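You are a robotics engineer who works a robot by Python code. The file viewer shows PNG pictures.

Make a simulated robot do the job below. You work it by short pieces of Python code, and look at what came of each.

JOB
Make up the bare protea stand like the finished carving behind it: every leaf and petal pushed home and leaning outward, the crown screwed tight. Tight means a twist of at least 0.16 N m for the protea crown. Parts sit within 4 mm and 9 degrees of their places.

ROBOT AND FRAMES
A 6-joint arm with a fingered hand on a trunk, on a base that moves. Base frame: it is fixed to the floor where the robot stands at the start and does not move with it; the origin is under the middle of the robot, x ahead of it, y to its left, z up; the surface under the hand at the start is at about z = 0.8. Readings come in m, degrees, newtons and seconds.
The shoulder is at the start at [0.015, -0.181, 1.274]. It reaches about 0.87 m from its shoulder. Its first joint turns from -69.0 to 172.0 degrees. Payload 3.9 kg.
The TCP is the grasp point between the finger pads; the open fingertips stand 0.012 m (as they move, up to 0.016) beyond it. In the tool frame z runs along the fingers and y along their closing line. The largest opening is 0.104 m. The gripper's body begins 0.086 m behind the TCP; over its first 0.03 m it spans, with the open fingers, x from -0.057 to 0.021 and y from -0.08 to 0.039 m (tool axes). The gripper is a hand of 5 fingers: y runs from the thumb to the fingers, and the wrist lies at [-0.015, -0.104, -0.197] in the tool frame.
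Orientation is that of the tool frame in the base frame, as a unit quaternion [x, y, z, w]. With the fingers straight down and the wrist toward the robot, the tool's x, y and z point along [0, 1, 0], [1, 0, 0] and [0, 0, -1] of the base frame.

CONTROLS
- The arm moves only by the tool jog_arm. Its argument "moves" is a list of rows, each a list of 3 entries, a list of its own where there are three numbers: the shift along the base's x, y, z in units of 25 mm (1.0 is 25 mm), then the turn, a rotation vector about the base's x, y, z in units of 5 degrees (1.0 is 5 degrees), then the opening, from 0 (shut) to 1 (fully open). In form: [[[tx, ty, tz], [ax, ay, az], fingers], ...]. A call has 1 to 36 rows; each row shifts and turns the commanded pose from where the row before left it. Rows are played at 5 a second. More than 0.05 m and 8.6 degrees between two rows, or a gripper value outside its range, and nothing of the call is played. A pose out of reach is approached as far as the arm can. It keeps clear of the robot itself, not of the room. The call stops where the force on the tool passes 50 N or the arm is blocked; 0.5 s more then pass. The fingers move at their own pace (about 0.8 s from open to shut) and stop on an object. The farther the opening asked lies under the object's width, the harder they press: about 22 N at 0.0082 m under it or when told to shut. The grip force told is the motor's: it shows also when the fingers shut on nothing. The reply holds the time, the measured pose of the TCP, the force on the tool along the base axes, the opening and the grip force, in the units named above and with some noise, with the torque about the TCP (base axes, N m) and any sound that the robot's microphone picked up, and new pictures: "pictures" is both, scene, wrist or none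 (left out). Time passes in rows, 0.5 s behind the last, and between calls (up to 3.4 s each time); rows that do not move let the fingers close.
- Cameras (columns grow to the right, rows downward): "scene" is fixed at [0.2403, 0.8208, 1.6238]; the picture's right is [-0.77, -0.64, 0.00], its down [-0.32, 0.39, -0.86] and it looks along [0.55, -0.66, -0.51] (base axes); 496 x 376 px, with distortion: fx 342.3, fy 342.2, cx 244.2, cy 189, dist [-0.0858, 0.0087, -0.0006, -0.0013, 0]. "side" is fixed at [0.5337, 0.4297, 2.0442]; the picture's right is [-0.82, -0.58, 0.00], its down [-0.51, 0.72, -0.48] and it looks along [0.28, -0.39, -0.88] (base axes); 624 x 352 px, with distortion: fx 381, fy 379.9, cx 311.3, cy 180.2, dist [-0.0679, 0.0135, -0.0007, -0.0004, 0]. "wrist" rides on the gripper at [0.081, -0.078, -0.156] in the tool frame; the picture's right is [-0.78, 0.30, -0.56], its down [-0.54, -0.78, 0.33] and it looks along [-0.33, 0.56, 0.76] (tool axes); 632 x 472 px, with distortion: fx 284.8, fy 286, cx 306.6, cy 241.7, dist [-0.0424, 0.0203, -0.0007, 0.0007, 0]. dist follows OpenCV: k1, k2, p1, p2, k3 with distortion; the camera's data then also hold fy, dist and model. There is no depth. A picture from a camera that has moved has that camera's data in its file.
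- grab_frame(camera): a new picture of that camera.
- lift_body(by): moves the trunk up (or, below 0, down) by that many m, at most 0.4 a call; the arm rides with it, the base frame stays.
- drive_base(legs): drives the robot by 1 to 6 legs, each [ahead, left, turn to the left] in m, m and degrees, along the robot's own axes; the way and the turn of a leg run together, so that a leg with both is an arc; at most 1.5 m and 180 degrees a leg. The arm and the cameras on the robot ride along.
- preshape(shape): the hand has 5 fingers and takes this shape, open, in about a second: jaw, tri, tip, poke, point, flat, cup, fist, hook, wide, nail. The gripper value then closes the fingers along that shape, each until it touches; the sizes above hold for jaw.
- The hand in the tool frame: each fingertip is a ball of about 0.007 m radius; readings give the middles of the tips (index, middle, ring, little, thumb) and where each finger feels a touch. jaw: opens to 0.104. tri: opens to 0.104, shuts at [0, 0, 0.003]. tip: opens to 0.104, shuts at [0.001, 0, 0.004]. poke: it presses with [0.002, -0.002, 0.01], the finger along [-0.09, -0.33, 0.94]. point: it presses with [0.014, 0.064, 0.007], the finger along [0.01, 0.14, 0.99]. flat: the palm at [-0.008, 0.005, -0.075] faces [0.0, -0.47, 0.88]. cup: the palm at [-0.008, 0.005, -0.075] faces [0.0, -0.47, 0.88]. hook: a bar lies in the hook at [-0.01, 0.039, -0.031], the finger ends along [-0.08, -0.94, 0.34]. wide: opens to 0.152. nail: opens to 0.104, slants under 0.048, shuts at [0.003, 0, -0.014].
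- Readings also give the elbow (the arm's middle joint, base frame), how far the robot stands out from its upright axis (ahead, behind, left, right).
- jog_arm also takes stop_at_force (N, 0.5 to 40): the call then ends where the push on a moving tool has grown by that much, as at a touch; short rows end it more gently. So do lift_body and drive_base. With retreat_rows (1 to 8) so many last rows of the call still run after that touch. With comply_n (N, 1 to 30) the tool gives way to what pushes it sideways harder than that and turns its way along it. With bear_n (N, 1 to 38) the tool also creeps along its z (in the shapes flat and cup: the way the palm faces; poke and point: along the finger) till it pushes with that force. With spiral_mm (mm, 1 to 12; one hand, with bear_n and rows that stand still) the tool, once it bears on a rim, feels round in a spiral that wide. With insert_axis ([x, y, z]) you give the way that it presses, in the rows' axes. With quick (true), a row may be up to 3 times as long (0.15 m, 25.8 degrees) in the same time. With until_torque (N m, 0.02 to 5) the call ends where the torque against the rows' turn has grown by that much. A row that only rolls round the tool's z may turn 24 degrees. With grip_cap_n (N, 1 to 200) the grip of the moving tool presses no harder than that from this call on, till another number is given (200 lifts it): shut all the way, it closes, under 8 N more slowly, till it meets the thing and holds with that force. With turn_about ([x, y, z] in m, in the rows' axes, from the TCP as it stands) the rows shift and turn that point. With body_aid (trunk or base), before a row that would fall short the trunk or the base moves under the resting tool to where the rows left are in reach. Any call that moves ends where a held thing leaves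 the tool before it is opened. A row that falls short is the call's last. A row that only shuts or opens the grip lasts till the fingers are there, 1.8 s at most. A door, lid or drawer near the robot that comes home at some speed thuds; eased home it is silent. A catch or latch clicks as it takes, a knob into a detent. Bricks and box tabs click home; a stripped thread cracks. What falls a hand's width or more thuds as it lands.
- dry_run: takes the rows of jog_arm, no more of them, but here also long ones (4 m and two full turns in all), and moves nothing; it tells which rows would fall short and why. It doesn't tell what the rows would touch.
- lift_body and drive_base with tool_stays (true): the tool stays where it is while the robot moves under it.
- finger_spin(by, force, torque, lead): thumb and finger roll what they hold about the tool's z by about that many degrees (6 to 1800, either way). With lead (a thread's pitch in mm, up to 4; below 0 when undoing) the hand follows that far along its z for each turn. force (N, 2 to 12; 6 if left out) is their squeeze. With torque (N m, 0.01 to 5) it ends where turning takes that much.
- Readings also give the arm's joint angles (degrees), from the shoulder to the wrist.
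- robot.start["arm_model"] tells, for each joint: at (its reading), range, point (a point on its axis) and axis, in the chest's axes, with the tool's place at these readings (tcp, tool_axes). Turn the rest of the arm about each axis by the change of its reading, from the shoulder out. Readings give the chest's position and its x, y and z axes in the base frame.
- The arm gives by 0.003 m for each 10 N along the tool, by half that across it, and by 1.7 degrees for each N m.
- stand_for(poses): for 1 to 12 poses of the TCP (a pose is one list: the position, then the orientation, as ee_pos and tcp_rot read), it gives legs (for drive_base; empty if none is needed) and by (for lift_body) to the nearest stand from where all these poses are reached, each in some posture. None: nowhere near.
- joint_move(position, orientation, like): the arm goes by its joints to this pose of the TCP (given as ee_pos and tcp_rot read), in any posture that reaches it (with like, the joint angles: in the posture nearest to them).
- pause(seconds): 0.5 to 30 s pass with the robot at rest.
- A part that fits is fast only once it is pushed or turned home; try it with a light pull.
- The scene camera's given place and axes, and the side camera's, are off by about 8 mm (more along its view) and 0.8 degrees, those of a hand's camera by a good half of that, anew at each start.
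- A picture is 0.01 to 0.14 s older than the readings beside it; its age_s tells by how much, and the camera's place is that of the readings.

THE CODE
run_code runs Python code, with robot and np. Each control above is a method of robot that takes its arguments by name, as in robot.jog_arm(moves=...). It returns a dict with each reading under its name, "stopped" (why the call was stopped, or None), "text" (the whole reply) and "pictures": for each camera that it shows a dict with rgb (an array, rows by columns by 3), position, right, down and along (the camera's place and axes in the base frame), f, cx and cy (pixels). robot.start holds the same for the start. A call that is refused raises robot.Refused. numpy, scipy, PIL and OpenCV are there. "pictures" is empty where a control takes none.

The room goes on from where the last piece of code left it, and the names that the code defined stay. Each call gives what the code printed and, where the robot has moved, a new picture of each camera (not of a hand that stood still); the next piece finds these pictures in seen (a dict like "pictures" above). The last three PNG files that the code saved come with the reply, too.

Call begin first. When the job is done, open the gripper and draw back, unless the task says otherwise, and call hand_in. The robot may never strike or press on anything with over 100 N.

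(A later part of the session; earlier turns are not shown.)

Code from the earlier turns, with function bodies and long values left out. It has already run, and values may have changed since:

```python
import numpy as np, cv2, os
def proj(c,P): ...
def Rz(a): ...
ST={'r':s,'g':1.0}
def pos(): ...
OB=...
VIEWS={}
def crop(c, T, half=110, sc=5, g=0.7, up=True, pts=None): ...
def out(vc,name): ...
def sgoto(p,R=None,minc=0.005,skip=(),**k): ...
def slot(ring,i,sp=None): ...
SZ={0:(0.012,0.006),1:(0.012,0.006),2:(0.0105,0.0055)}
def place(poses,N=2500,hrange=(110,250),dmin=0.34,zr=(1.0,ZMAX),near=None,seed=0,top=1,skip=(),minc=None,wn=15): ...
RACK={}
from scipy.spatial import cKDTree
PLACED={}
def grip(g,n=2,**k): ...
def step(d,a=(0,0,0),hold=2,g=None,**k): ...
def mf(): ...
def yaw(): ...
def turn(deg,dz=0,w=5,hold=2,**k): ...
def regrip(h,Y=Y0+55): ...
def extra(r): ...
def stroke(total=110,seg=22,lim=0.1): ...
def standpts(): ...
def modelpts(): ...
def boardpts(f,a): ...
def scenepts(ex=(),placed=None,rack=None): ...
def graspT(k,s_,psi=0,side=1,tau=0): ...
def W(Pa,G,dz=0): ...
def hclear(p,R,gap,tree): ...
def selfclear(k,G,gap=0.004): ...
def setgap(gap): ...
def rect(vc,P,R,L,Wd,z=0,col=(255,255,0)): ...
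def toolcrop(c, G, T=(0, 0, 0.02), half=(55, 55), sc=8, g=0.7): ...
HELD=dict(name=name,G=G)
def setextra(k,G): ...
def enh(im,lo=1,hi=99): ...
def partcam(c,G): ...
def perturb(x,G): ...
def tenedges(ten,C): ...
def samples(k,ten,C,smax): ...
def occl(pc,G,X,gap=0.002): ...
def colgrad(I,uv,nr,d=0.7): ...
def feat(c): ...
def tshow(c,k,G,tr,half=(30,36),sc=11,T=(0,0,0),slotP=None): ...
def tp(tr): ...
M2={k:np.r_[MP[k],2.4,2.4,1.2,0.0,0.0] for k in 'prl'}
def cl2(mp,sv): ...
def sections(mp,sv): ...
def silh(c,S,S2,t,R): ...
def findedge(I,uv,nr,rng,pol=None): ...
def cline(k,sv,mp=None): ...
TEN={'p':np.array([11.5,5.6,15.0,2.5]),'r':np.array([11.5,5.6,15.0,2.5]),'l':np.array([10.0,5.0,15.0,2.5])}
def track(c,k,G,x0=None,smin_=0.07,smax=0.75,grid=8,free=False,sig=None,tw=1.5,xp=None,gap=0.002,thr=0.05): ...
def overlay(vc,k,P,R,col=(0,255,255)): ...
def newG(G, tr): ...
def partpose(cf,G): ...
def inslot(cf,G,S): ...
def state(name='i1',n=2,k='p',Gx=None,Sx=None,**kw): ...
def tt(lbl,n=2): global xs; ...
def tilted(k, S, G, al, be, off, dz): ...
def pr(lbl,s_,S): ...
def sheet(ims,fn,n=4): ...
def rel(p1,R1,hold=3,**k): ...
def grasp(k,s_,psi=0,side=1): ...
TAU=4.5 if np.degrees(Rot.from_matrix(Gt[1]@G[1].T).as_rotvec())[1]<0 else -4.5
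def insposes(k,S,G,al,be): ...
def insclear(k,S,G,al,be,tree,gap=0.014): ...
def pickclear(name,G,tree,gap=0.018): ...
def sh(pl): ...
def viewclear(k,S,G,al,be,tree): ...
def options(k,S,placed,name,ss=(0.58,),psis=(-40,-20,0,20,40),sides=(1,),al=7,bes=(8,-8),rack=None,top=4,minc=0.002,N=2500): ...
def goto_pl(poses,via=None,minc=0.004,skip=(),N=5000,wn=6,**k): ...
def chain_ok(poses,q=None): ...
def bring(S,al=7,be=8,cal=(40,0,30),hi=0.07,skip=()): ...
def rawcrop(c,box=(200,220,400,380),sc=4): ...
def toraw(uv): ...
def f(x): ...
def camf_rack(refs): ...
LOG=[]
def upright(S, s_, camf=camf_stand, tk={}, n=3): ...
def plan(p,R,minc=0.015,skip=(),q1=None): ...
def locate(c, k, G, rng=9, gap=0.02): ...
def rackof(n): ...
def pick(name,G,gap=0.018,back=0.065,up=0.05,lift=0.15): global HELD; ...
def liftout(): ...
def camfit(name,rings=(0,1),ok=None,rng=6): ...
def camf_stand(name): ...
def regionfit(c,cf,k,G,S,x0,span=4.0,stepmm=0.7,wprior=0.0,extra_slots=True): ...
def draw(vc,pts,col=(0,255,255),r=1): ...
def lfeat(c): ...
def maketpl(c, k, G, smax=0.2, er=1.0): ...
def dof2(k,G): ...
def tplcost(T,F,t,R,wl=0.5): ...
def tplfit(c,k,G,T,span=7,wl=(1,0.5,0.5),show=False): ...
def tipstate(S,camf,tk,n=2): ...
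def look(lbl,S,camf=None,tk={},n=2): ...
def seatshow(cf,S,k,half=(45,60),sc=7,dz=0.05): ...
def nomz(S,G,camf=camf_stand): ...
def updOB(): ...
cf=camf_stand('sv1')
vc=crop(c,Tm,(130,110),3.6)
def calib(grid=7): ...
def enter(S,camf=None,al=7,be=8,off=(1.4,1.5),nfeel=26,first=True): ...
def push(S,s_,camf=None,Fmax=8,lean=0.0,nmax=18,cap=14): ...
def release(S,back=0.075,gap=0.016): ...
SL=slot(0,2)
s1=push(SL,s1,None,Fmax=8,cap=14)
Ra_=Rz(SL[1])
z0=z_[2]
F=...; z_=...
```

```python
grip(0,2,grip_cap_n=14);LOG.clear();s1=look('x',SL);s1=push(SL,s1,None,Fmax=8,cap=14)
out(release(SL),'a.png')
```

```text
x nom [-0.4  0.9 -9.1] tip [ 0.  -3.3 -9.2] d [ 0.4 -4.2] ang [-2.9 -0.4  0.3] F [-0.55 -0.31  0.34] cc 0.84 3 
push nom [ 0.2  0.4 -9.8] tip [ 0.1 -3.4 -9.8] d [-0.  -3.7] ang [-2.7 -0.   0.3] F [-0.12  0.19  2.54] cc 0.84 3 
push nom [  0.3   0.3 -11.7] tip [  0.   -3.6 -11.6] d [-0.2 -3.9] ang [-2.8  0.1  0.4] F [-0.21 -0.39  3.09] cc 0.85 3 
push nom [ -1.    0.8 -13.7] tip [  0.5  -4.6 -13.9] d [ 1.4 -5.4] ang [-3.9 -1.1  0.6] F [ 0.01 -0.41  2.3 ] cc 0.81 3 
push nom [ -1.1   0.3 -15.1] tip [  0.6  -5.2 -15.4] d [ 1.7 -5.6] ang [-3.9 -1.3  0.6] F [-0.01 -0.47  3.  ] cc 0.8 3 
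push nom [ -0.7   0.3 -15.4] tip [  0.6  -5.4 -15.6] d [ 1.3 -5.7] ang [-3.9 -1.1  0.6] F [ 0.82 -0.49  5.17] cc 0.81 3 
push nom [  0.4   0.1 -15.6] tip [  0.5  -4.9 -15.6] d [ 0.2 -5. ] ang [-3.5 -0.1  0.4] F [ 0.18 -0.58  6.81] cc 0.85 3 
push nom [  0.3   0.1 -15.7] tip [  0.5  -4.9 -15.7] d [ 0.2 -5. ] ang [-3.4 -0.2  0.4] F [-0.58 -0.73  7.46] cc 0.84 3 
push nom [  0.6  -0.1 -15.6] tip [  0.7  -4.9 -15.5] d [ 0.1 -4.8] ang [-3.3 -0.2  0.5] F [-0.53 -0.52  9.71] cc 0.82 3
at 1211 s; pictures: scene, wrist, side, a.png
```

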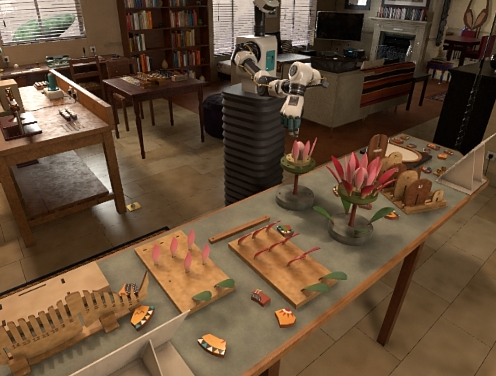

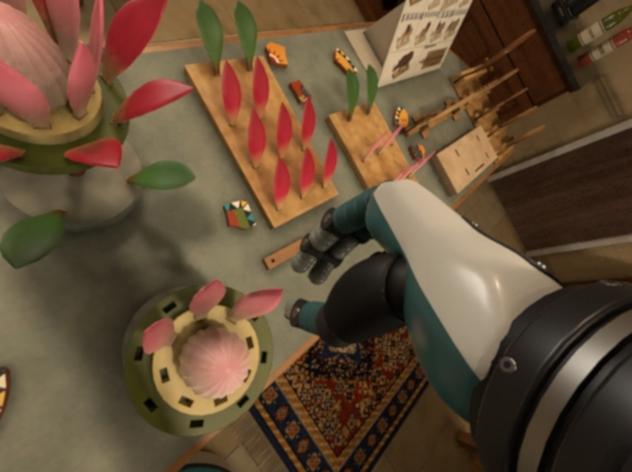

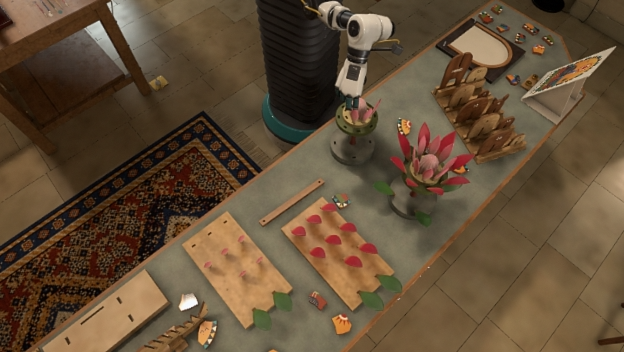

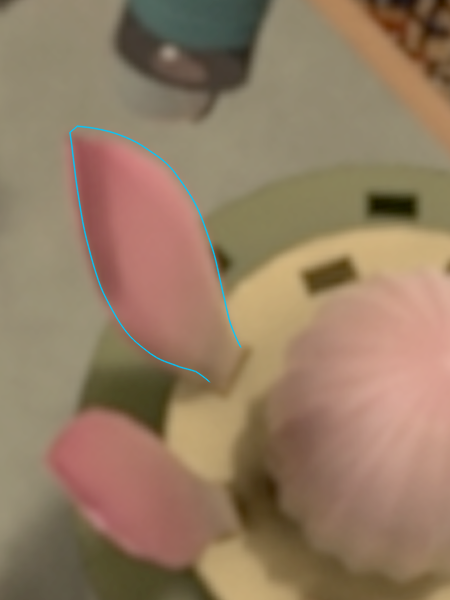

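```python
sgoto(pos()+[0,0,0.04],minc=0.0)
SL=slot(0,1);o=options('p',SL,PLACED,'p3',(0.54,),(0,20,40),(1,),bes=(8,))
for x_ in o: print(x_)
b_=o[0][1];Gx=graspT('p',b_['s'],b_['psi'],b_['side'],TAU)
ims=pick('p3',Gx);liftout();ims.append(cv2.resize(bring(SL,7,b_['be']),(480,660)));sheet(ims,'a.png',4)
```

```text
(28.2, {'side': 1, 's': 0.54, 'psi': 0, 'be': 8, 'ci': 13, 'cp': 13, 'vc': 15, 'Si': 3, 'Sp': 22})
base [   1.5089   -0.2808 -178.9   ] 1.348 S 22.0
pre 0.09 x [ 3.  -1.3 -0.   0.3 -0.2  0. ] tip [ 3.37 -0.67 -0.1 ] ten [11.5  5.8 16.3  2.5] 47 0 0.12
at x [ 0.3 -0.3  0.  -0.3  0.3  0.2] tip [-0.1  -0.8   0.11] ten [11.5  5.8 16.3  2.5] 32 0 0.22
grip 8.4 [ 2.28 -0.83  1.11] [[0.007, 0.0034, 0.0018], [-0.0071, 0.0024, 0.002], None, None, [-0.0008, -0.0024, 0.0022]]
out [[0.0067, 0.003, 0.0019], [-0.0075, 0.0029, 0.0017], None, None, [-0.0002, -0.0018, 0.0022]]
lifted x [ 0.7  0.5  0.  -0.3  1.  -0.1] tip [-0.7   0.1   0.28] ten [11.5  5.8 16.3  2.5] 35 0 0.12
up [[0.0068, 0.0037, 0.0032], [-0.0076, 0.0023, 0.002], None, None, [0.0001, -0.0017, 0.0024]]
base [  1.2989  -0.946  170.6   ] 1.345 S 8.6
margin 4.413070234478013
cal x [-0.   0.7 -0.2  0.1 -1.4  0.3] tip [ 1.86  0.83 -0.54] ten [11.5  5.8 16.3  2.5] 35 19 0.21
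at 1256 s; pictures: scene, wrist, side, a.png
```

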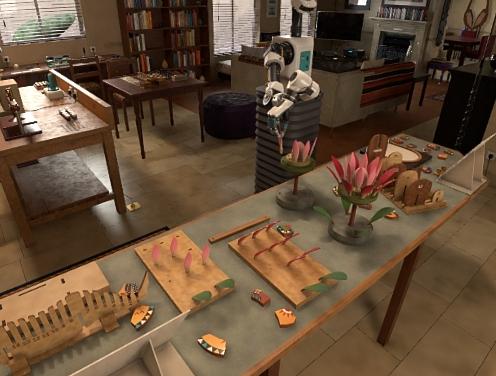

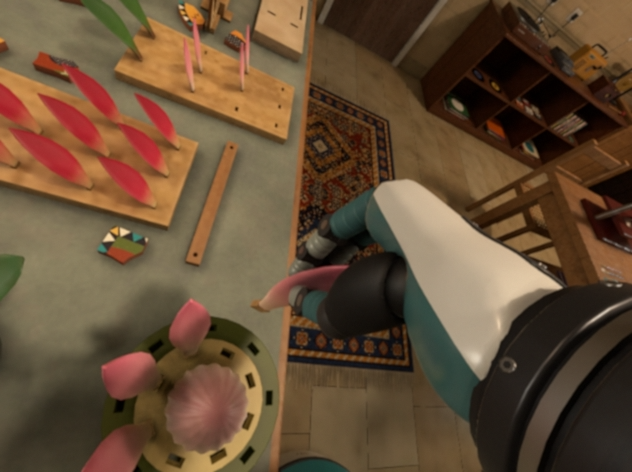

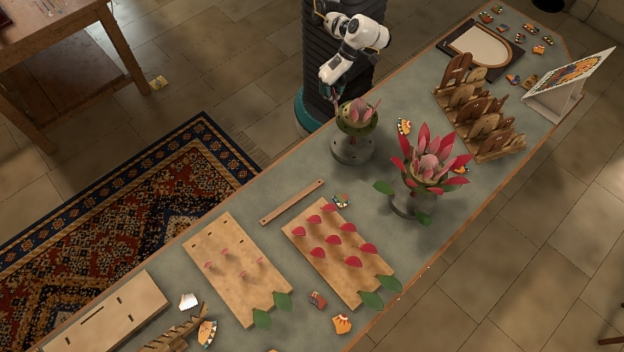

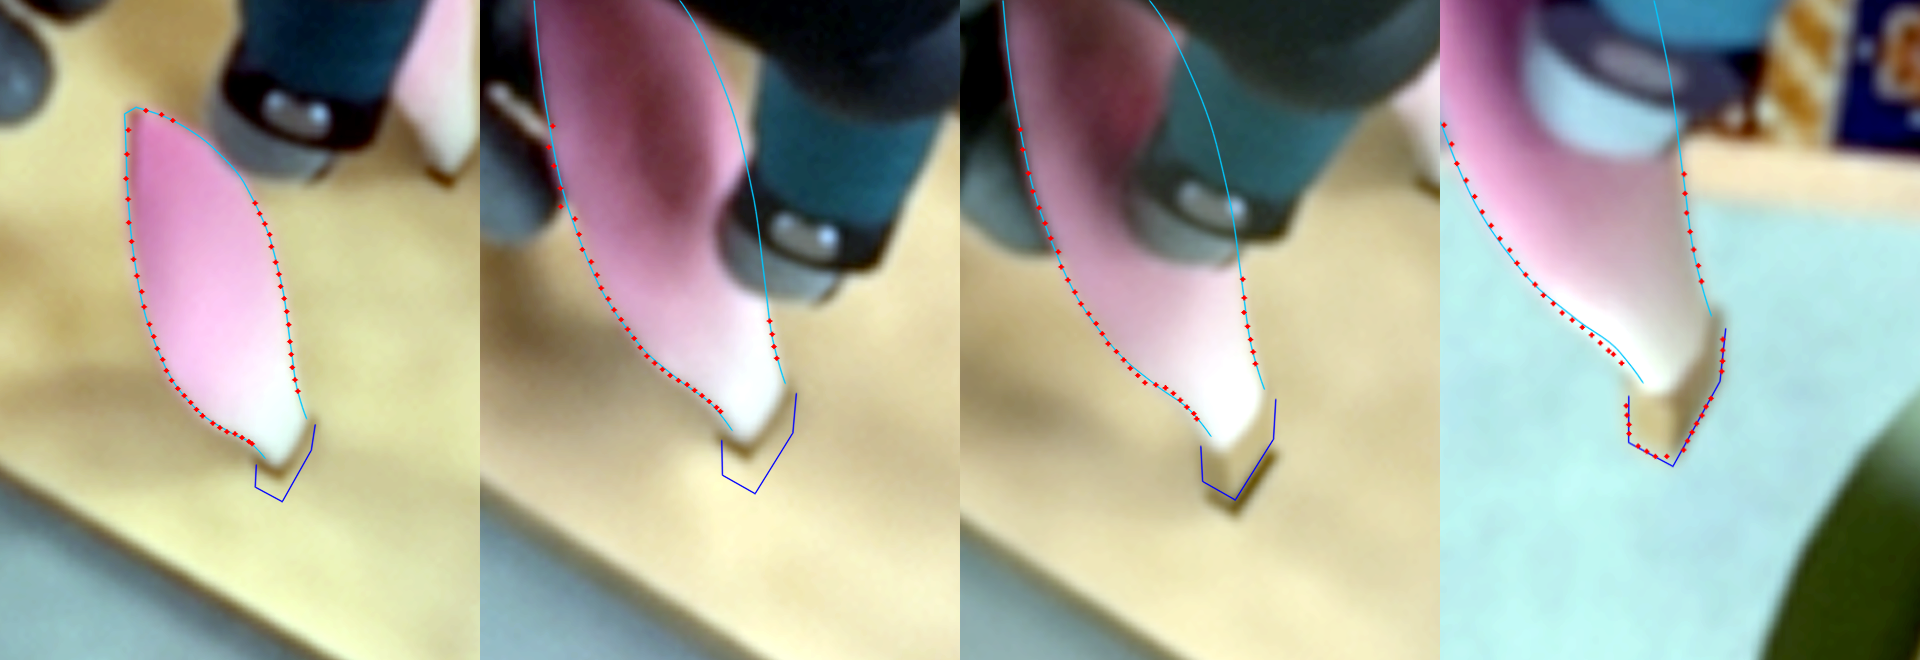

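```python
def finish(S,s_,**k):
    s_=upright(S,s_,k.get('camf') or camf_stand);s_=push(S,s_,k.get('camf'),Fmax=k.get('Fmax',7),cap=14,lean=k.get('lean',0))
    if s_['nom'][2]<-14 and s_['F'][2]>3: return s_,release(S)
    print('NOT released');return s_,None
s1=enter(SL,None,7,8,off=(1.7,1.4));print(s1['ok']);sheet(LOG[-1::-2][::-1][-7:],'a.png',7)
if s1['ok']:
    s1,im=finish(SL,s1)
    if im is not None: out(im,'b.png')
```

```text
above nom [1.9 0.7 6.5] tip [ 4.7 -2.   6. ] d [ 2.7 -2.8] ang [ 5.8 -8.7  0.3] F [-0.11 -0.04 -0.24] cc 0.73 4 
above nom [-1.2  3.5  6.3] tip [0.7 1.9 5.9] d [ 1.8 -1.7] ang [ 6.5 -8.   0.3] F [-0.04  0.27 -0.38] cc 0.67 4 
above nom [-0.5  2.6  3.7] tip [1.3 0.9 3.3] d [ 1.7 -1.7] ang [ 6.5 -7.9  0.4] F [-0.37 -0.11 -0.1 ] cc 0.67 4 
feel nom [-0.5  2.2  2.5] tip [1.3 0.6 2.1] d [ 1.8 -1.7] ang [ 6.6 -8.   0.3] F [-0.23  0.16 -0.2 ] cc 0.66 4 
feel nom [-0.5  2.2  2.5] tip [1.1 0.5 2.1] d [ 1.6 -1.7] ang [ 6.5 -7.9  0.3] F [-0.1  -0.13 -0.21] cc 0.67 4 
feel nom [-0.1  2.8  1.5] tip [1.4 0.9 1.1] d [ 1.5 -2. ] ang [ 6.3 -7.8  0.4] F [-0.01  0.22 -0.13] cc 0.65 4 
feel nom [-0.1  2.3  1.2] tip [1.4 0.5 0.8] d [ 1.5 -1.9] ang [ 6.4 -7.8  0.4] F [ 0.12 -0.07  0.07] cc 0.65 4 
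feel nom [-0.5  2.6 -0.4] tip [ 1.6  0.2 -0.8] d [ 2.  -2.5] ang [ 6.  -8.2  0.5] F [0.09 0.23 0.  ] cc 0.67 4 
feel nom [-0.2  3.  -1.5] tip [ 1.9  0.6 -2. ] d [ 2.  -2.5] ang [ 6.  -8.1  0.4] F [ 0.15 -0.08 -0.07] cc 0.63 4 
feel nom [-0.   2.8 -2.4] tip [ 1.7  0.4 -2.8] d [ 1.7 -2.4] ang [ 6.  -8.   0.5] F [-0.14 -0.14 -0.2 ] cc 0.65 4 
feel nom [-0.1  2.8 -2.4] tip [ 1.8  0.3 -2.9] d [ 1.8 -2.5] ang [ 5.9 -8.1  0.5] F [ 0.12 -0.14 -0.32] cc 0.66 4 
feel nom [-0.1  2.7 -2.4] tip [ 1.7  0.1 -2.9] d [ 1.7 -2.7] ang [ 5.8 -8.   0.5] F [ 0.36 -0.31 -0.08] cc 0.65 4 
feel nom [-1.   2.8 -2.9] tip [ 1.8  0.7 -3.4] d [ 2.7 -2.2] ang [ 6.1 -8.7  0.4] F [ 0.12 -0.21  0.05] cc 0.71 4 
True
upright nom [-0.6  2.1 -5.2] tip [-3.6 -1.  -5. ] d [-3.1 -3. ] ang [ 3.2 -2.1  0.7] F [ 0.34  0.28 -0.06] cc 0.72 2 
upright nom [-0.  -0.2 -5. ] tip [-2.4 -2.1 -4.7] d [-2.4 -1.9] ang [ 1.  -0.9  0.4] F [ 0.06  0.22 -0.58] cc 0.76 0 
upright nom [-1.3 -0.1 -5.9] tip [ 1.8 -0.4 -6.5] d [ 3.1 -0.2] ang [-0.4 -2.  -0.3] F [0.19 0.59 0.43] cc 0.47 2 
push nom [-1.1 -0.2 -7.5] tip [ 1.6 -0.8 -8. ] d [ 2.6 -0.6] ang [-0.6 -1.8 -0.3] F [-0.09 -0.13 -0.07] cc 0.49 2 
push nom [ -1.   -0.2 -11. ] tip [  1.   -0.8 -11.4] d [ 2.  -0.5] ang [-0.6 -1.2 -0.3] F [ 0.15 -0.03  0.07] cc 0.7 2 
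push nom [ -0.8  -0.  -12.9] tip [  0.4  -0.1 -13.2] d [ 1.2 -0.1] ang [-0.3 -0.6 -0.3] F [-0.13 -0.    0.13] cc 0.61 2 
push nom [ -0.8  -0.1 -15.1] tip [  0.3   0.8 -15.3] d [1.1 0.8] ang [ 0.4 -0.5 -0.4] F [-0.28  0.02  0.1 ] cc 0.69 2 
push nom [ -0.8  -0.1 -16.5] tip [  0.3   0.  -16.7] d [1.  0.2] ang [-0.  -0.6 -0.3] F [0.04 0.08 0.4 ] cc 0.77 2 
push nom [ -1.4  -0.  -17.6] tip [  0.1   0.4 -17.9] d [1.5 0.4] ang [ 0.1 -0.9 -0.4] F [0.24 0.02 1.51] cc 0.7 2 
push nom [ -0.2   0.5 -18. ] tip [  0.7  -0.4 -18.2] d [ 0.9 -0.8] ang [-0.8 -0.5 -0.2] F [-0.29  0.08  3.54] cc 0.67 2 
push nom [ -0.2  -0.1 -17.8] tip [  0.3  -0.2 -17.9] d [ 0.6 -0.1] ang [-0.1 -0.3 -0.3] F [0.03 0.5  4.33] cc 0.72 2 
push nom [ -0.1   0.  -18. ] tip [  0.6  -0.4 -18.2] d [ 0.7 -0.4] ang [-0.2 -0.4 -0.3] F [-0.23  0.16  6.05] cc 0.72 2 
push nom [  0.    0.4 -18.2] tip [  0.8  -0.5 -18.4] d [ 0.8 -0.9] ang [-0.5 -0.5 -0.2] F [0.65 0.43 7.96] cc 0.67 2
at 1298 s; pictures: scene, wrist, side, a.png, b.png
```

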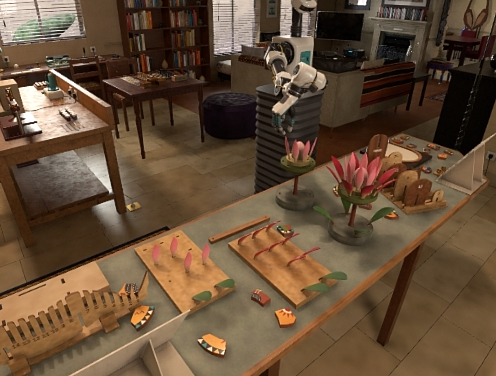

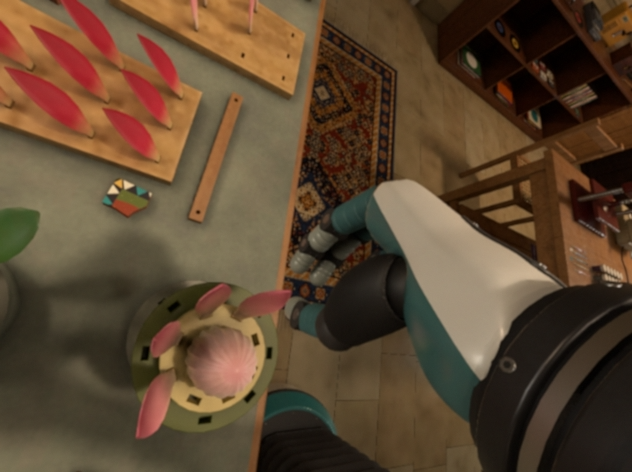

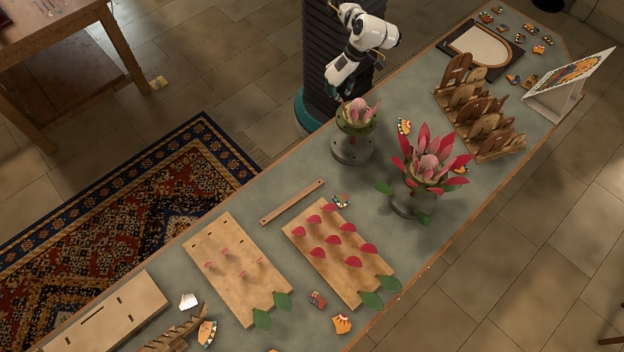

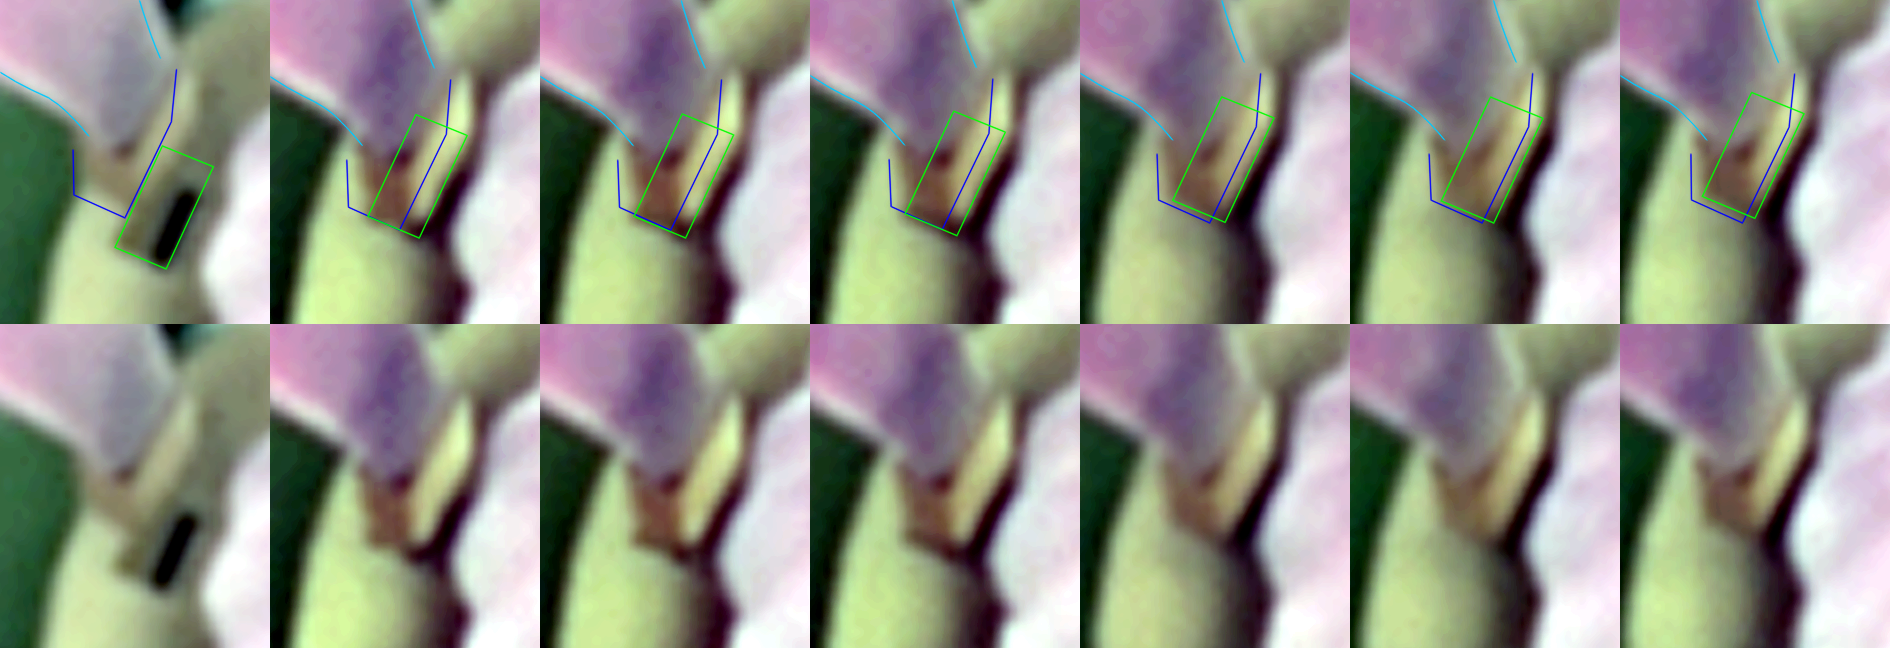

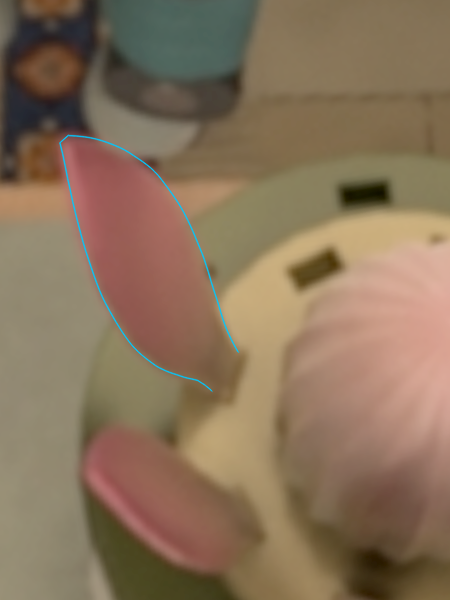

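```python
sgoto(pos()+[0,0,0.04],minc=0.0)
for n_ in ('p4','p5','p6','p7'):
    tR=cKDTree(scenepts([n_],placed={}));print(n_,np.round(RACK[n_][0],3),{sd:[round(pickclear(n_,graspT('p',0.56,ps_,sd,TAU),tR)*1000) for ps_ in (-60,-40,-20,0,20,40,60)] for sd in (1,-1)})
def insopts(k,S,placed,ss,psis,sides,al=7,bes=(8,-8),minc=0.002,N=2500,top=6):
    tS=cKDTree(scenepts(placed=placed,rack={}));o=[]
    for side in sides:
      for s_ in ss:
        for psi in psis:
            Gx=graspT(k,s_,psi,side,TAU)
            if selfclear(k,Gx)<0.002: continue
            for be in bes:
                ci=insclear(k,S,Gx,al,be,tS)
                if ci<minc: continue
                pli=place(insposes(k,S,Gx,al,be),N=N,hrange=(90,280),wn=2)
                if pli is None: continue
                vcl=viewclear(k,S,Gx,al,be,tS)
                o.append((min(ci*1000,12)+0.5*min(pli['S'],15)+0.7*min(vcl*1000,6)-abs(psi)*0.03,dict(side=side,s=s_,psi=psi,be=be,ci=round(ci*1000),vc=round(vcl*1000),Si=round(pli['S']))))
    o.sort(key=lambda t:-t[0]);return [(round(float(a),1),b) for a,b in o[:top]]
pl_=dict(PLACED)
for i,n_ in zip((0,7,6,5),('p4','p5','p6','p7')):
    print('slot',i)
    for x_ in insopts('p',slot(0,i),pl_,(0.54,0.66),(-40,-20,0,20,40,60),(1,-1)): print('  ',x_)
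    pl_[n_]=slot(0,i)
```

```text
p4 [0.994 0.279 0.822] {1: [39, 38, 33, 14, -5, -9, -9], -1: [-20, 0, 12, 24, 26, 0, -8]}
p5 [1.008 0.343 0.822] {1: [-8, 0, 26, 35, 36, 38, 39], -1: [-38, -9, -5, 13, 33, 39, 31]}
p6 [0.888 0.234 0.822] {1: [24, 38, 33, 14, -5, -9, -9], -1: [-29, 16, 37, 36, 26, 0, -8]}
p7 [0.902 0.298 0.822] {1: [-8, 0, 26, 35, 36, 32, 21], -1: [-21, -9, -5, 13, 33, 39, 31]}
slot 0
   (23.1, {'side': -1, 's': 0.66, 'psi': 20, 'be': 8, 'ci': 15, 'vc': 25, 'Si': 22})
   (22.5, {'side': 1, 's': 0.54, 'psi': 40, 'be': 8, 'ci': 13, 'vc': 15, 'Si': 16})
   (22.5, {'side': -1, 's': 0.66, 'psi': 40, 'be': 8, 'ci': 18, 'vc': 24, 'Si': 22})
   (22.4, {'side': 1, 's': 0.66, 'psi': 40, 'be': 8, 'ci': 22, 'vc': 15, 'Si': 15})
   (21.9, {'side': 1, 's': 0.66, 'psi': 60, 'be': 8, 'ci': 21, 'vc': 15, 'Si': 20})
   (21.9, {'side': -1, 's': 0.66, 'psi': 60, 'be': 8, 'ci': 17, 'vc': 23, 'Si': 22})
slot 7
   (23.1, {'side': -1, 's': 0.66, 'psi': 20, 'be': 8, 'ci': 15, 'vc': 25, 'Si': 22})
   (22.5, {'side': -1, 's': 0.66, 'psi': 40, 'be': 8, 'ci': 18, 'vc': 24, 'Si': 22})
   (21.9, {'side': -1, 's': 0.66, 'psi': 60, 'be': 8, 'ci': 17, 'vc': 23, 'Si': 22})
   (21.9, {'side': -1, 's': 0.66, 'psi': 60, 'be': -8, 'ci': 12, 'vc': 22, 'Si': 22})
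   (21.8, {'side': -1, 's': 0.66, 'psi': 40, 'be': -8, 'ci': 11, 'vc': 23, 'Si': 21})
   (20.8, {'side': -1, 's': 0.66, 'psi': 20, 'be': -8, 'ci': 10, 'vc': 21, 'Si': 22})
slot 6
   (23.1, {'side': 1, 's': 0.66, 'psi': -20, 'be': 8, 'ci': 18, 'vc': 14, 'Si': 17})
   (23.1, {'side': -1, 's': 0.66, 'psi': 20, 'be': 8, 'ci': 15, 'vc': 25, 'Si': 22})
   (22.6, {'side': 1, 's': 0.54, 'psi': 0, 'be': 8, 'ci': 13, 'vc': 15, 'Si': 13})
   (22.5, {'side': -1, 's': 0.66, 'psi': 40, 'be': 8, 'ci': 12, 'vc': 24, 'Si': 19})
   (22.4, {'side': 1, 's': 0.66, 'psi': 0, 'be': 8, 'ci': 19, 'vc': 16, 'Si': 12})
   (21.8, {'side': -1, 's': 0.66, 'psi': 40, 'be': -8, 'ci': 11, 'vc': 23, 'Si': 22})
slot 5
   (16.4, {'side': 1, 's': 0.66, 'psi': -20, 'be': 8, 'ci': 5, 'vc': 14, 'Si': 22})
   (15.7, {'side': 1, 's': 0.66, 'psi': 20, 'be': -8, 'ci': 5, 'vc': 14, 'Si': 18})
   (15.6, {'side': 1, 's': 0.66, 'psi': 0, 'be': -8, 'ci': 4, 'vc': 11, 'Si': 22})
   (15.6, {'side': 1, 's': 0.66, 'psi': 0, 'be': 8, 'ci': 4, 'vc': 16, 'Si': 21})
   (14.6, {'side': 1, 's': 0.66, 'psi': -20, 'be': -8, 'ci': 4, 'vc': 7, 'Si': 22})
   (12.5, {'side': -1, 's': 0.66, 'psi': 0, 'be': -8, 'ci': 3, 'vc': 19, 'Si': 10})
at 1299 s; pictures: scene, wrist, side
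```

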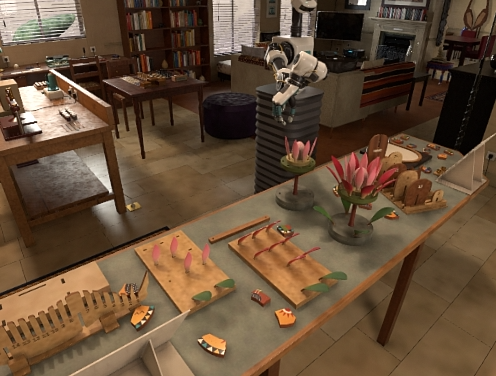

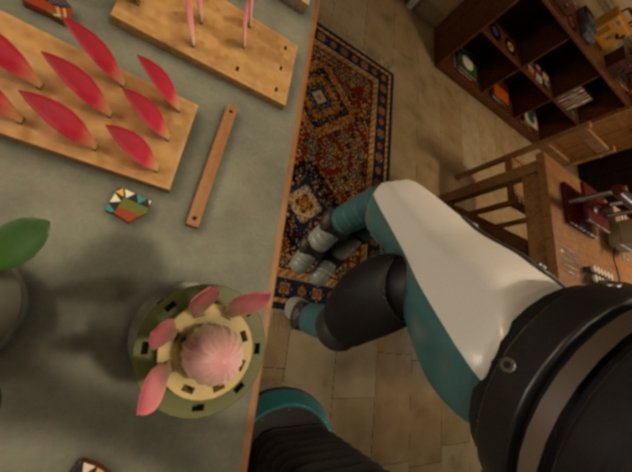

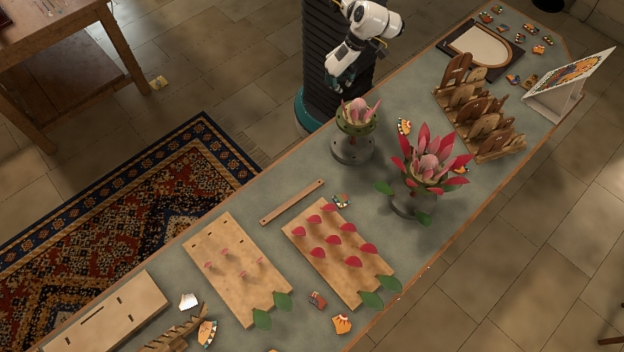

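```python
SL=slot(0,0);o=options('p',SL,PLACED,'p5',(0.54,),(40,),(1,),bes=(8,));print(o)
b_=o[0][1];Gx=graspT('p',b_['s'],b_['psi'],b_['side'],TAU)
ims=pick('p5',Gx);liftout();ims.append(cv2.resize(bring(SL,7,b_['be']),(480,660)));sheet(ims,'a.png',4)
```

```text
[]
Traceback (most recent call last):
  File "code124", line 2, in <module>
    b_=o[0][1];Gx=graspT('p',b_['s'],b_['psi'],b_['side'],TAU)
       ~^^^
IndexError: list index out of range
at 1299 s; pictures: none, as the robot has not moved
```

```python
def pickreach(name,Gx,N=4000):
    p,R=W(RACK[name],Gx);pl=place([(p-0.07*R[:,2],R),(p,R),(p+[0,0,0.05],R)],N=N,hrange=(90,280),wn=2);return None if pl is None else (round(pl['S']),np.round([pl[k_] for k_ in 'xyhz'],2).tolist())
for n_ in ('p5','p7'):
    for sd,ps_ in [(1,20),(1,30),(1,40),(1,50),(-1,20),(-1,40)]:
        Gx=graspT('p',0.6,ps_,sd,TAU);print(n_,sd,ps_,round(selfclear('p',Gx)*1000),pickreach(n_,Gx))
print({k_:np.round(v,3).tolist() for k_,v in OB.items()})
```

```text
p5 1 20 10 (22, [1.48, -0.11, 170.6, 1.34])
p5 1 30 10 (22, [1.47, -0.06, 170.6, 1.34])
p5 1 40 10 None
p5 1 50 10 None
p5 -1 20 0 None
p5 -1 40 -2 None
p7 1 20 10 (22, [1.54, 0.02, 192.34, 1.34])
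p7 1 30 10 (22, [1.48, 0.02, 178.81, 1.34])
p7 1 40 10 (22, [1.48, 0.03, 178.81, 1.34])
p7 1 50 10 None
p7 -1 20 0 None
p7 -1 40 -2 None
{'model': [0.592, -0.273, 0.135, 1.125], 'stand': [0.885, -0.335, 0.08, 1.02], 'rackA': [0.8, 0.02, 0.13, 0.93], 'rackA2': [0.62, 0.07, 0.15, 0.92], 'rackB': [1.03, 0.26, 0.15, 0.935], 'rackB2': [0.85, 0.3, 0.14, 0.935], 'slabs': [0.68, -0.72, 0.18, 0.99], 'slabs2': [0.48, -0.66, 0.16, 0.95], 'card': [0.3, -0.95, 0.2, 1.08], 'ribs': [1.05, 0.72, 0.22, 1.0], 'card2': [0.75, 0.65, 0.2, 1.05], 'crown': [0.885, -0.335, 0.03, 1.095], 'op0': [0.832, -0.349, 0.02, 1.124], 'op1': [0.838, -0.308, 0.02, 1.124], 'op2': [0.872, -0.282, 0.02, 1.124], 'op3': [0.913, -0.288, 0.02, 1.124]}
at 1299 s; pictures: none, as the robot has not moved
```

```python
pl_=dict(PLACED);pl_['p7']=slot(0,0)
for x_ in insopts('p',slot(0,7),pl_,(0.54,0.66),(-60,-50,-40,-30,-20,0,50,60,70),(1,),top=12,N=4000): print('  ',x_)
for n_ in ('p4','p6'):
    print(n_,[(ps_,pickreach(n_,graspT('p',0.6,ps_,1,TAU))) for ps_ in (-60,-40,-20)])
```

```text
(16.9, {'side': 1, 's': 0.66, 'psi': -30, 'be': 8, 'ci': 9, 'vc': 13, 'Si': 9})
   (13.0, {'side': 1, 's': 0.66, 'psi': -30, 'be': -8, 'ci': 3, 'vc': 5, 'Si': 15})
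   (12.4, {'side': 1, 's': 0.66, 'psi': -20, 'be': -8, 'ci': 4, 'vc': 7, 'Si': 11})
p4 [(-60, (22, [1.4, -0.33, 174.02, 1.34])), (-40, (22, [1.4, -0.34, 170.6, 1.34])), (-20, (22, [1.4, -0.34, 170.6, 1.34]))]
p6 [(-60, (22, [1.44, -0.17, 204.38, 1.34])), (-40, (21, [1.41, -0.32, 182.58, 1.34])), (-20, (22, [1.41, -0.25, 177.33, 1.32]))]
at 1299 s; pictures: none, as the robot has not moved
```

```python
SL=slot(0,0);o=options('p',SL,PLACED,'p7',(0.54,),(40,),(1,),bes=(8,),N=5000);print(o)
b_=o[0][1];Gx=graspT('p',b_['s'],b_['psi'],b_['side'],TAU)
ims=pick('p7',Gx);liftout();ims.append(cv2.resize(bring(SL,7,b_['be']),(480,660)));sheet(ims,'a.png',4)
```

```text
[(31.8, {'side': 1, 's': 0.54, 'psi': 40, 'be': 8, 'ci': 13, 'cp': 30, 'vc': 15, 'Si': 16, 'Sp': 22})]
base [   1.4998    0.0734 -168.    ] 1.35 S 21.6
pre 0.11 x [-2.5 -2.2 -0.1  0.1 -0.  -2. ] tip [-0.85 -1.27 -0.  ] ten [11.5  5.8 16.3  2.5] 56 0 0.12
at x [ 1.5 -0.9 -0.1 -0.2 -0.2 -0.2] tip [ 1.76 -1.16 -0.15] ten [11.5  5.8 16.3  2.5] 20 0 0.08
grip 8.4 [-0.13  0.1   0.16] [[0.0074, 0.0023, 0.0034], [-0.0087, 0.0016, 0.005], None, None, [-0.001, -0.0021, 0.003]]
out [[0.0077, 0.0025, 0.0032], [-0.0091, 0.0021, 0.0035], None, None, [0.0002, -0.0029, 0.0025]]
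lifted x [-0.2 -0.4 -0.3  0.8 -2.  -0.5] tip [ 2.51  0.82 -0.79] ten [11.5  5.8 16.3  2.5] 17 0 0.15
up [[0.0084, 0.0026, 0.003], [-0.0088, 0.0018, 0.004], None, None, [0.0008, -0.0037, 0.0044]]
base [  1.307  -1.056 165.8  ] 1.344 S 12.5
margin 16.840683042075042
cal x [-0.4  0.  -0.2  0.5 -0.3 -1.5] tip [ 0.19  1.08 -0.27] ten [11.5  5.8 16.3  2.5] 18 13 0.14
at 1352 s; pictures: scene, wrist, side, a.png
```

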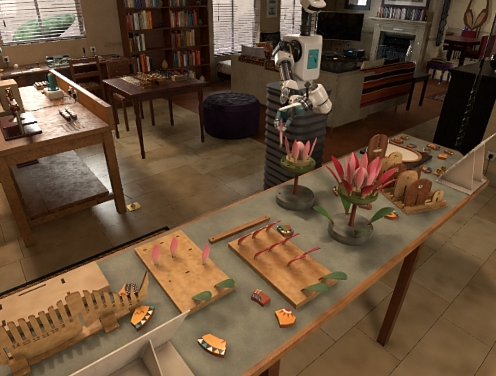

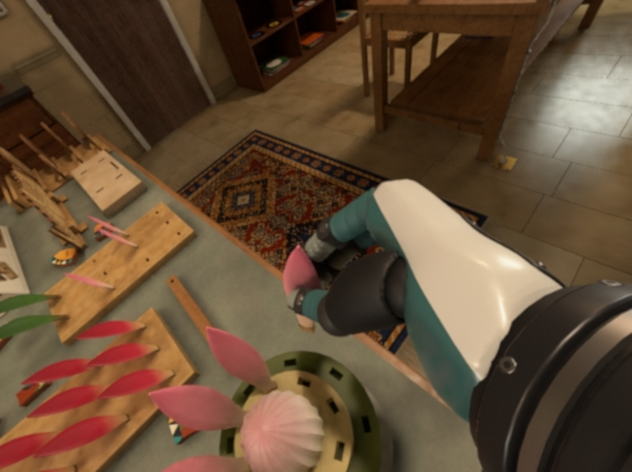

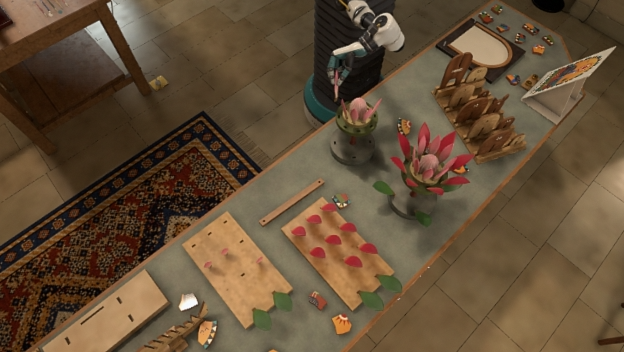

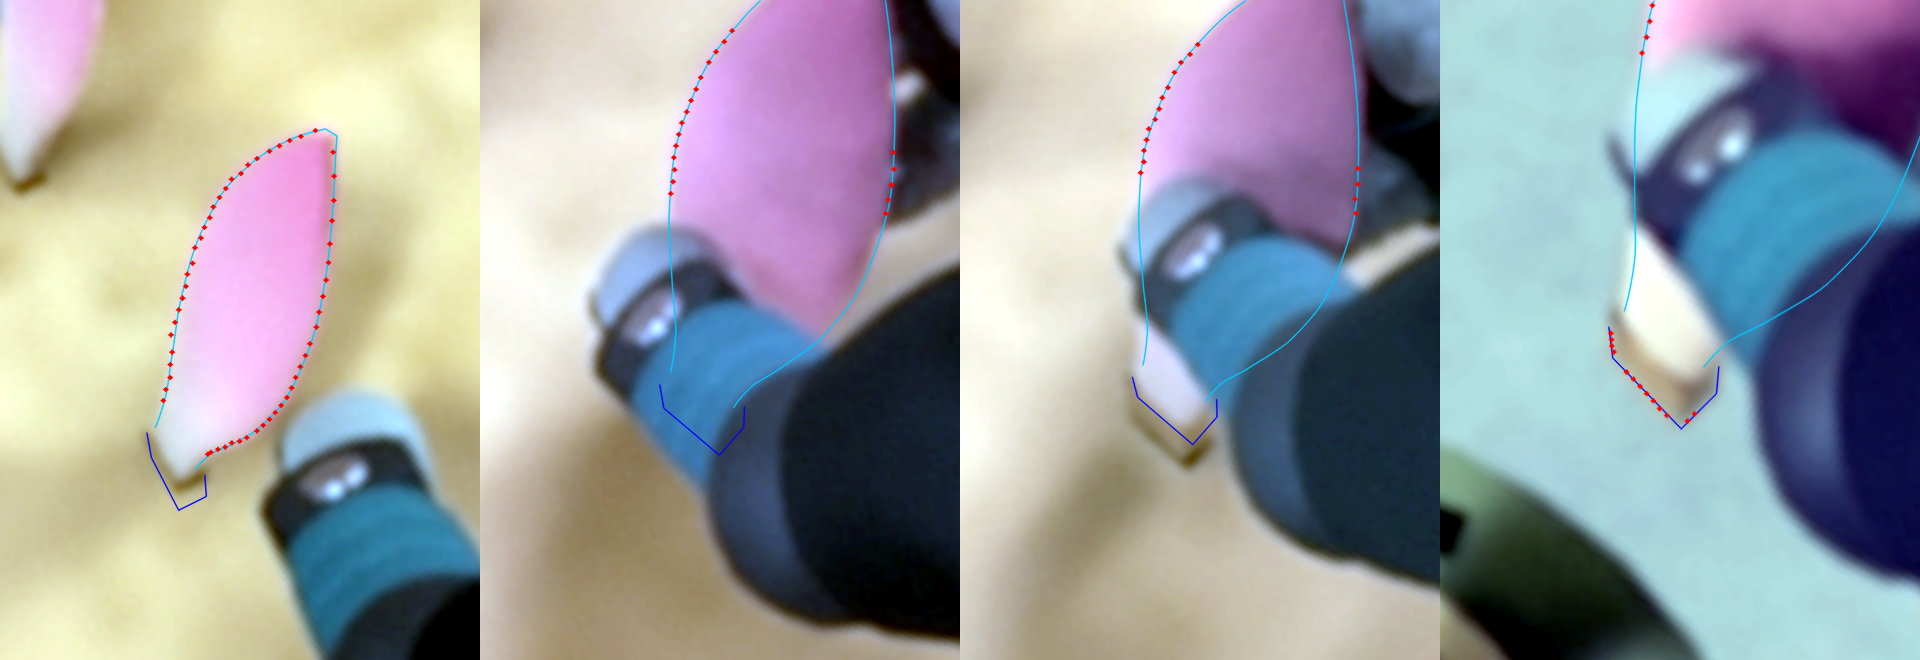

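```python
def maketpl(c,k,G,smax=0.2,er=1.0):
    pc=partcam(c,G);L_,Wd,H,top=TEN[k]/1000
    box=np.array([[a*Wd/2,b*L_/2,z] for a in(1,-1) for b in(1,-1) for z in(top,-H*0.75)])
    Sx=sections(M2[k],np.linspace(0.0,smax,9));n=len(Sx)//2;polys=[proj(pc,box)]+[proj(pc,np.vstack([Sx[i],Sx[i+1],Sx[n+i],Sx[n+i+1]])) for i in range(n-1)]
    m=np.zeros((472*4,632*4),np.uint8)
    for uv in polys: cv2.fillConvexPoly(m,cv2.convexHull(((uv+0.5)*32-4).astype(np.int32)),1,8,3)
    F=lfeat(c);wood=F[...,0]>0.3;far=cv2.distanceTransform(wood.astype(np.uint8),cv2.DIST_L2,3)
    # the thumb and fingers: grey, teal or black pixels inside the outline
    inside=cv2.distanceTransform(m,cv2.DIST_L2,3)[2::4,2::4]/4;hand_=(~wood)&(inside>1.2);dh=cv2.distanceTransform((~hand_).astype(np.uint8),cv2.DIST_L2,3)
    dt=np.minimum(inside,dh-2.0);v,u=np.nonzero(dt>er);uv=np.c_[u,v].astype(float)
    cl=np.vstack([np.c_[0*np.arange(-12,0.),0*np.arange(-12,0.),np.arange(-12,0.)/1000],cline(k,np.linspace(0,smax,25))[0]])
    X=cl[cKDTree(proj(pc,cl)).query(uv)[1]]
    w=np.exp(-(np.linalg.norm(uv-proj(pc,np.array([[0,0,0.001]])),axis=1)/11)**2)*np.clip(dt[v,u]-er+0.4,0,1)
    return dict(uv=uv,X=X,F=F[v,u],w=w,pc=pc,u0=proj(pc,X))
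def tplshow(c,T):
    u=proj(T['pc'],np.array([[0,0,0.003]]))[0].round().astype(int);im=enh(cv2.resize(c['rgb'][u[1]-18:u[1]+18,u[0]-20:u[0]+20],None,fx=12,fy=12,interpolation=cv2.INTER_CUBIC))
    for p_ in T['uv']: cv2.circle(im,(int((p_[0]-u[0]+20.5)*12),int((p_[1]-u[1]+18.5)*12)),1,(255,0,0),-1)
    return im
print(len(HELD['tpl']['uv']));HELD['tpl']=maketpl(VIEWS['cal'],'p',HELD['Gc']);print(len(HELD['tpl']['uv']))
out(tplshow(VIEWS['cal'],HELD['tpl']),'a.png')
```

```text
40
149
at 1352 s; pictures: a.png
```

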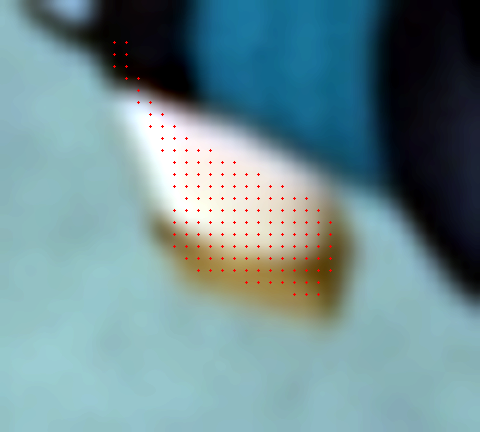

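```python
T_=HELD['tpl'];ok_=T_['F'][:,2]>np.log(50)
for k_ in ('uv','X','F','w','u0'): T_[k_]=T_[k_][ok_]
s1=enter(SL,None,7,8,off=(1.4,1.2),nfeel=0);sheet(LOG,'a.png',7)
```

```text
above nom [0.9 0.7 5.8] tip [1.9 1.7 5.9] d [0.9 1.1] ang [ 8.8 -7.4  0.3] F [-0.14  0.21 -0.22] cc 0.71 0 
above nom [1.6 0.5 4.8] tip [2.  1.9 5. ] d [0.4 1.5] ang [ 9.1 -7.1  0.2] F [-0.2   0.09  0.08] cc 0.71 0 
above nom [ 1.  -0.8  2. ] tip [1.6 0.9 2.3] d [0.6 1.7] ang [ 9.2 -7.2  0.3] F [-0.04  0.07 -0.54] cc 0.7 0
at 1360 s; pictures: scene, wrist, side, a.png
```

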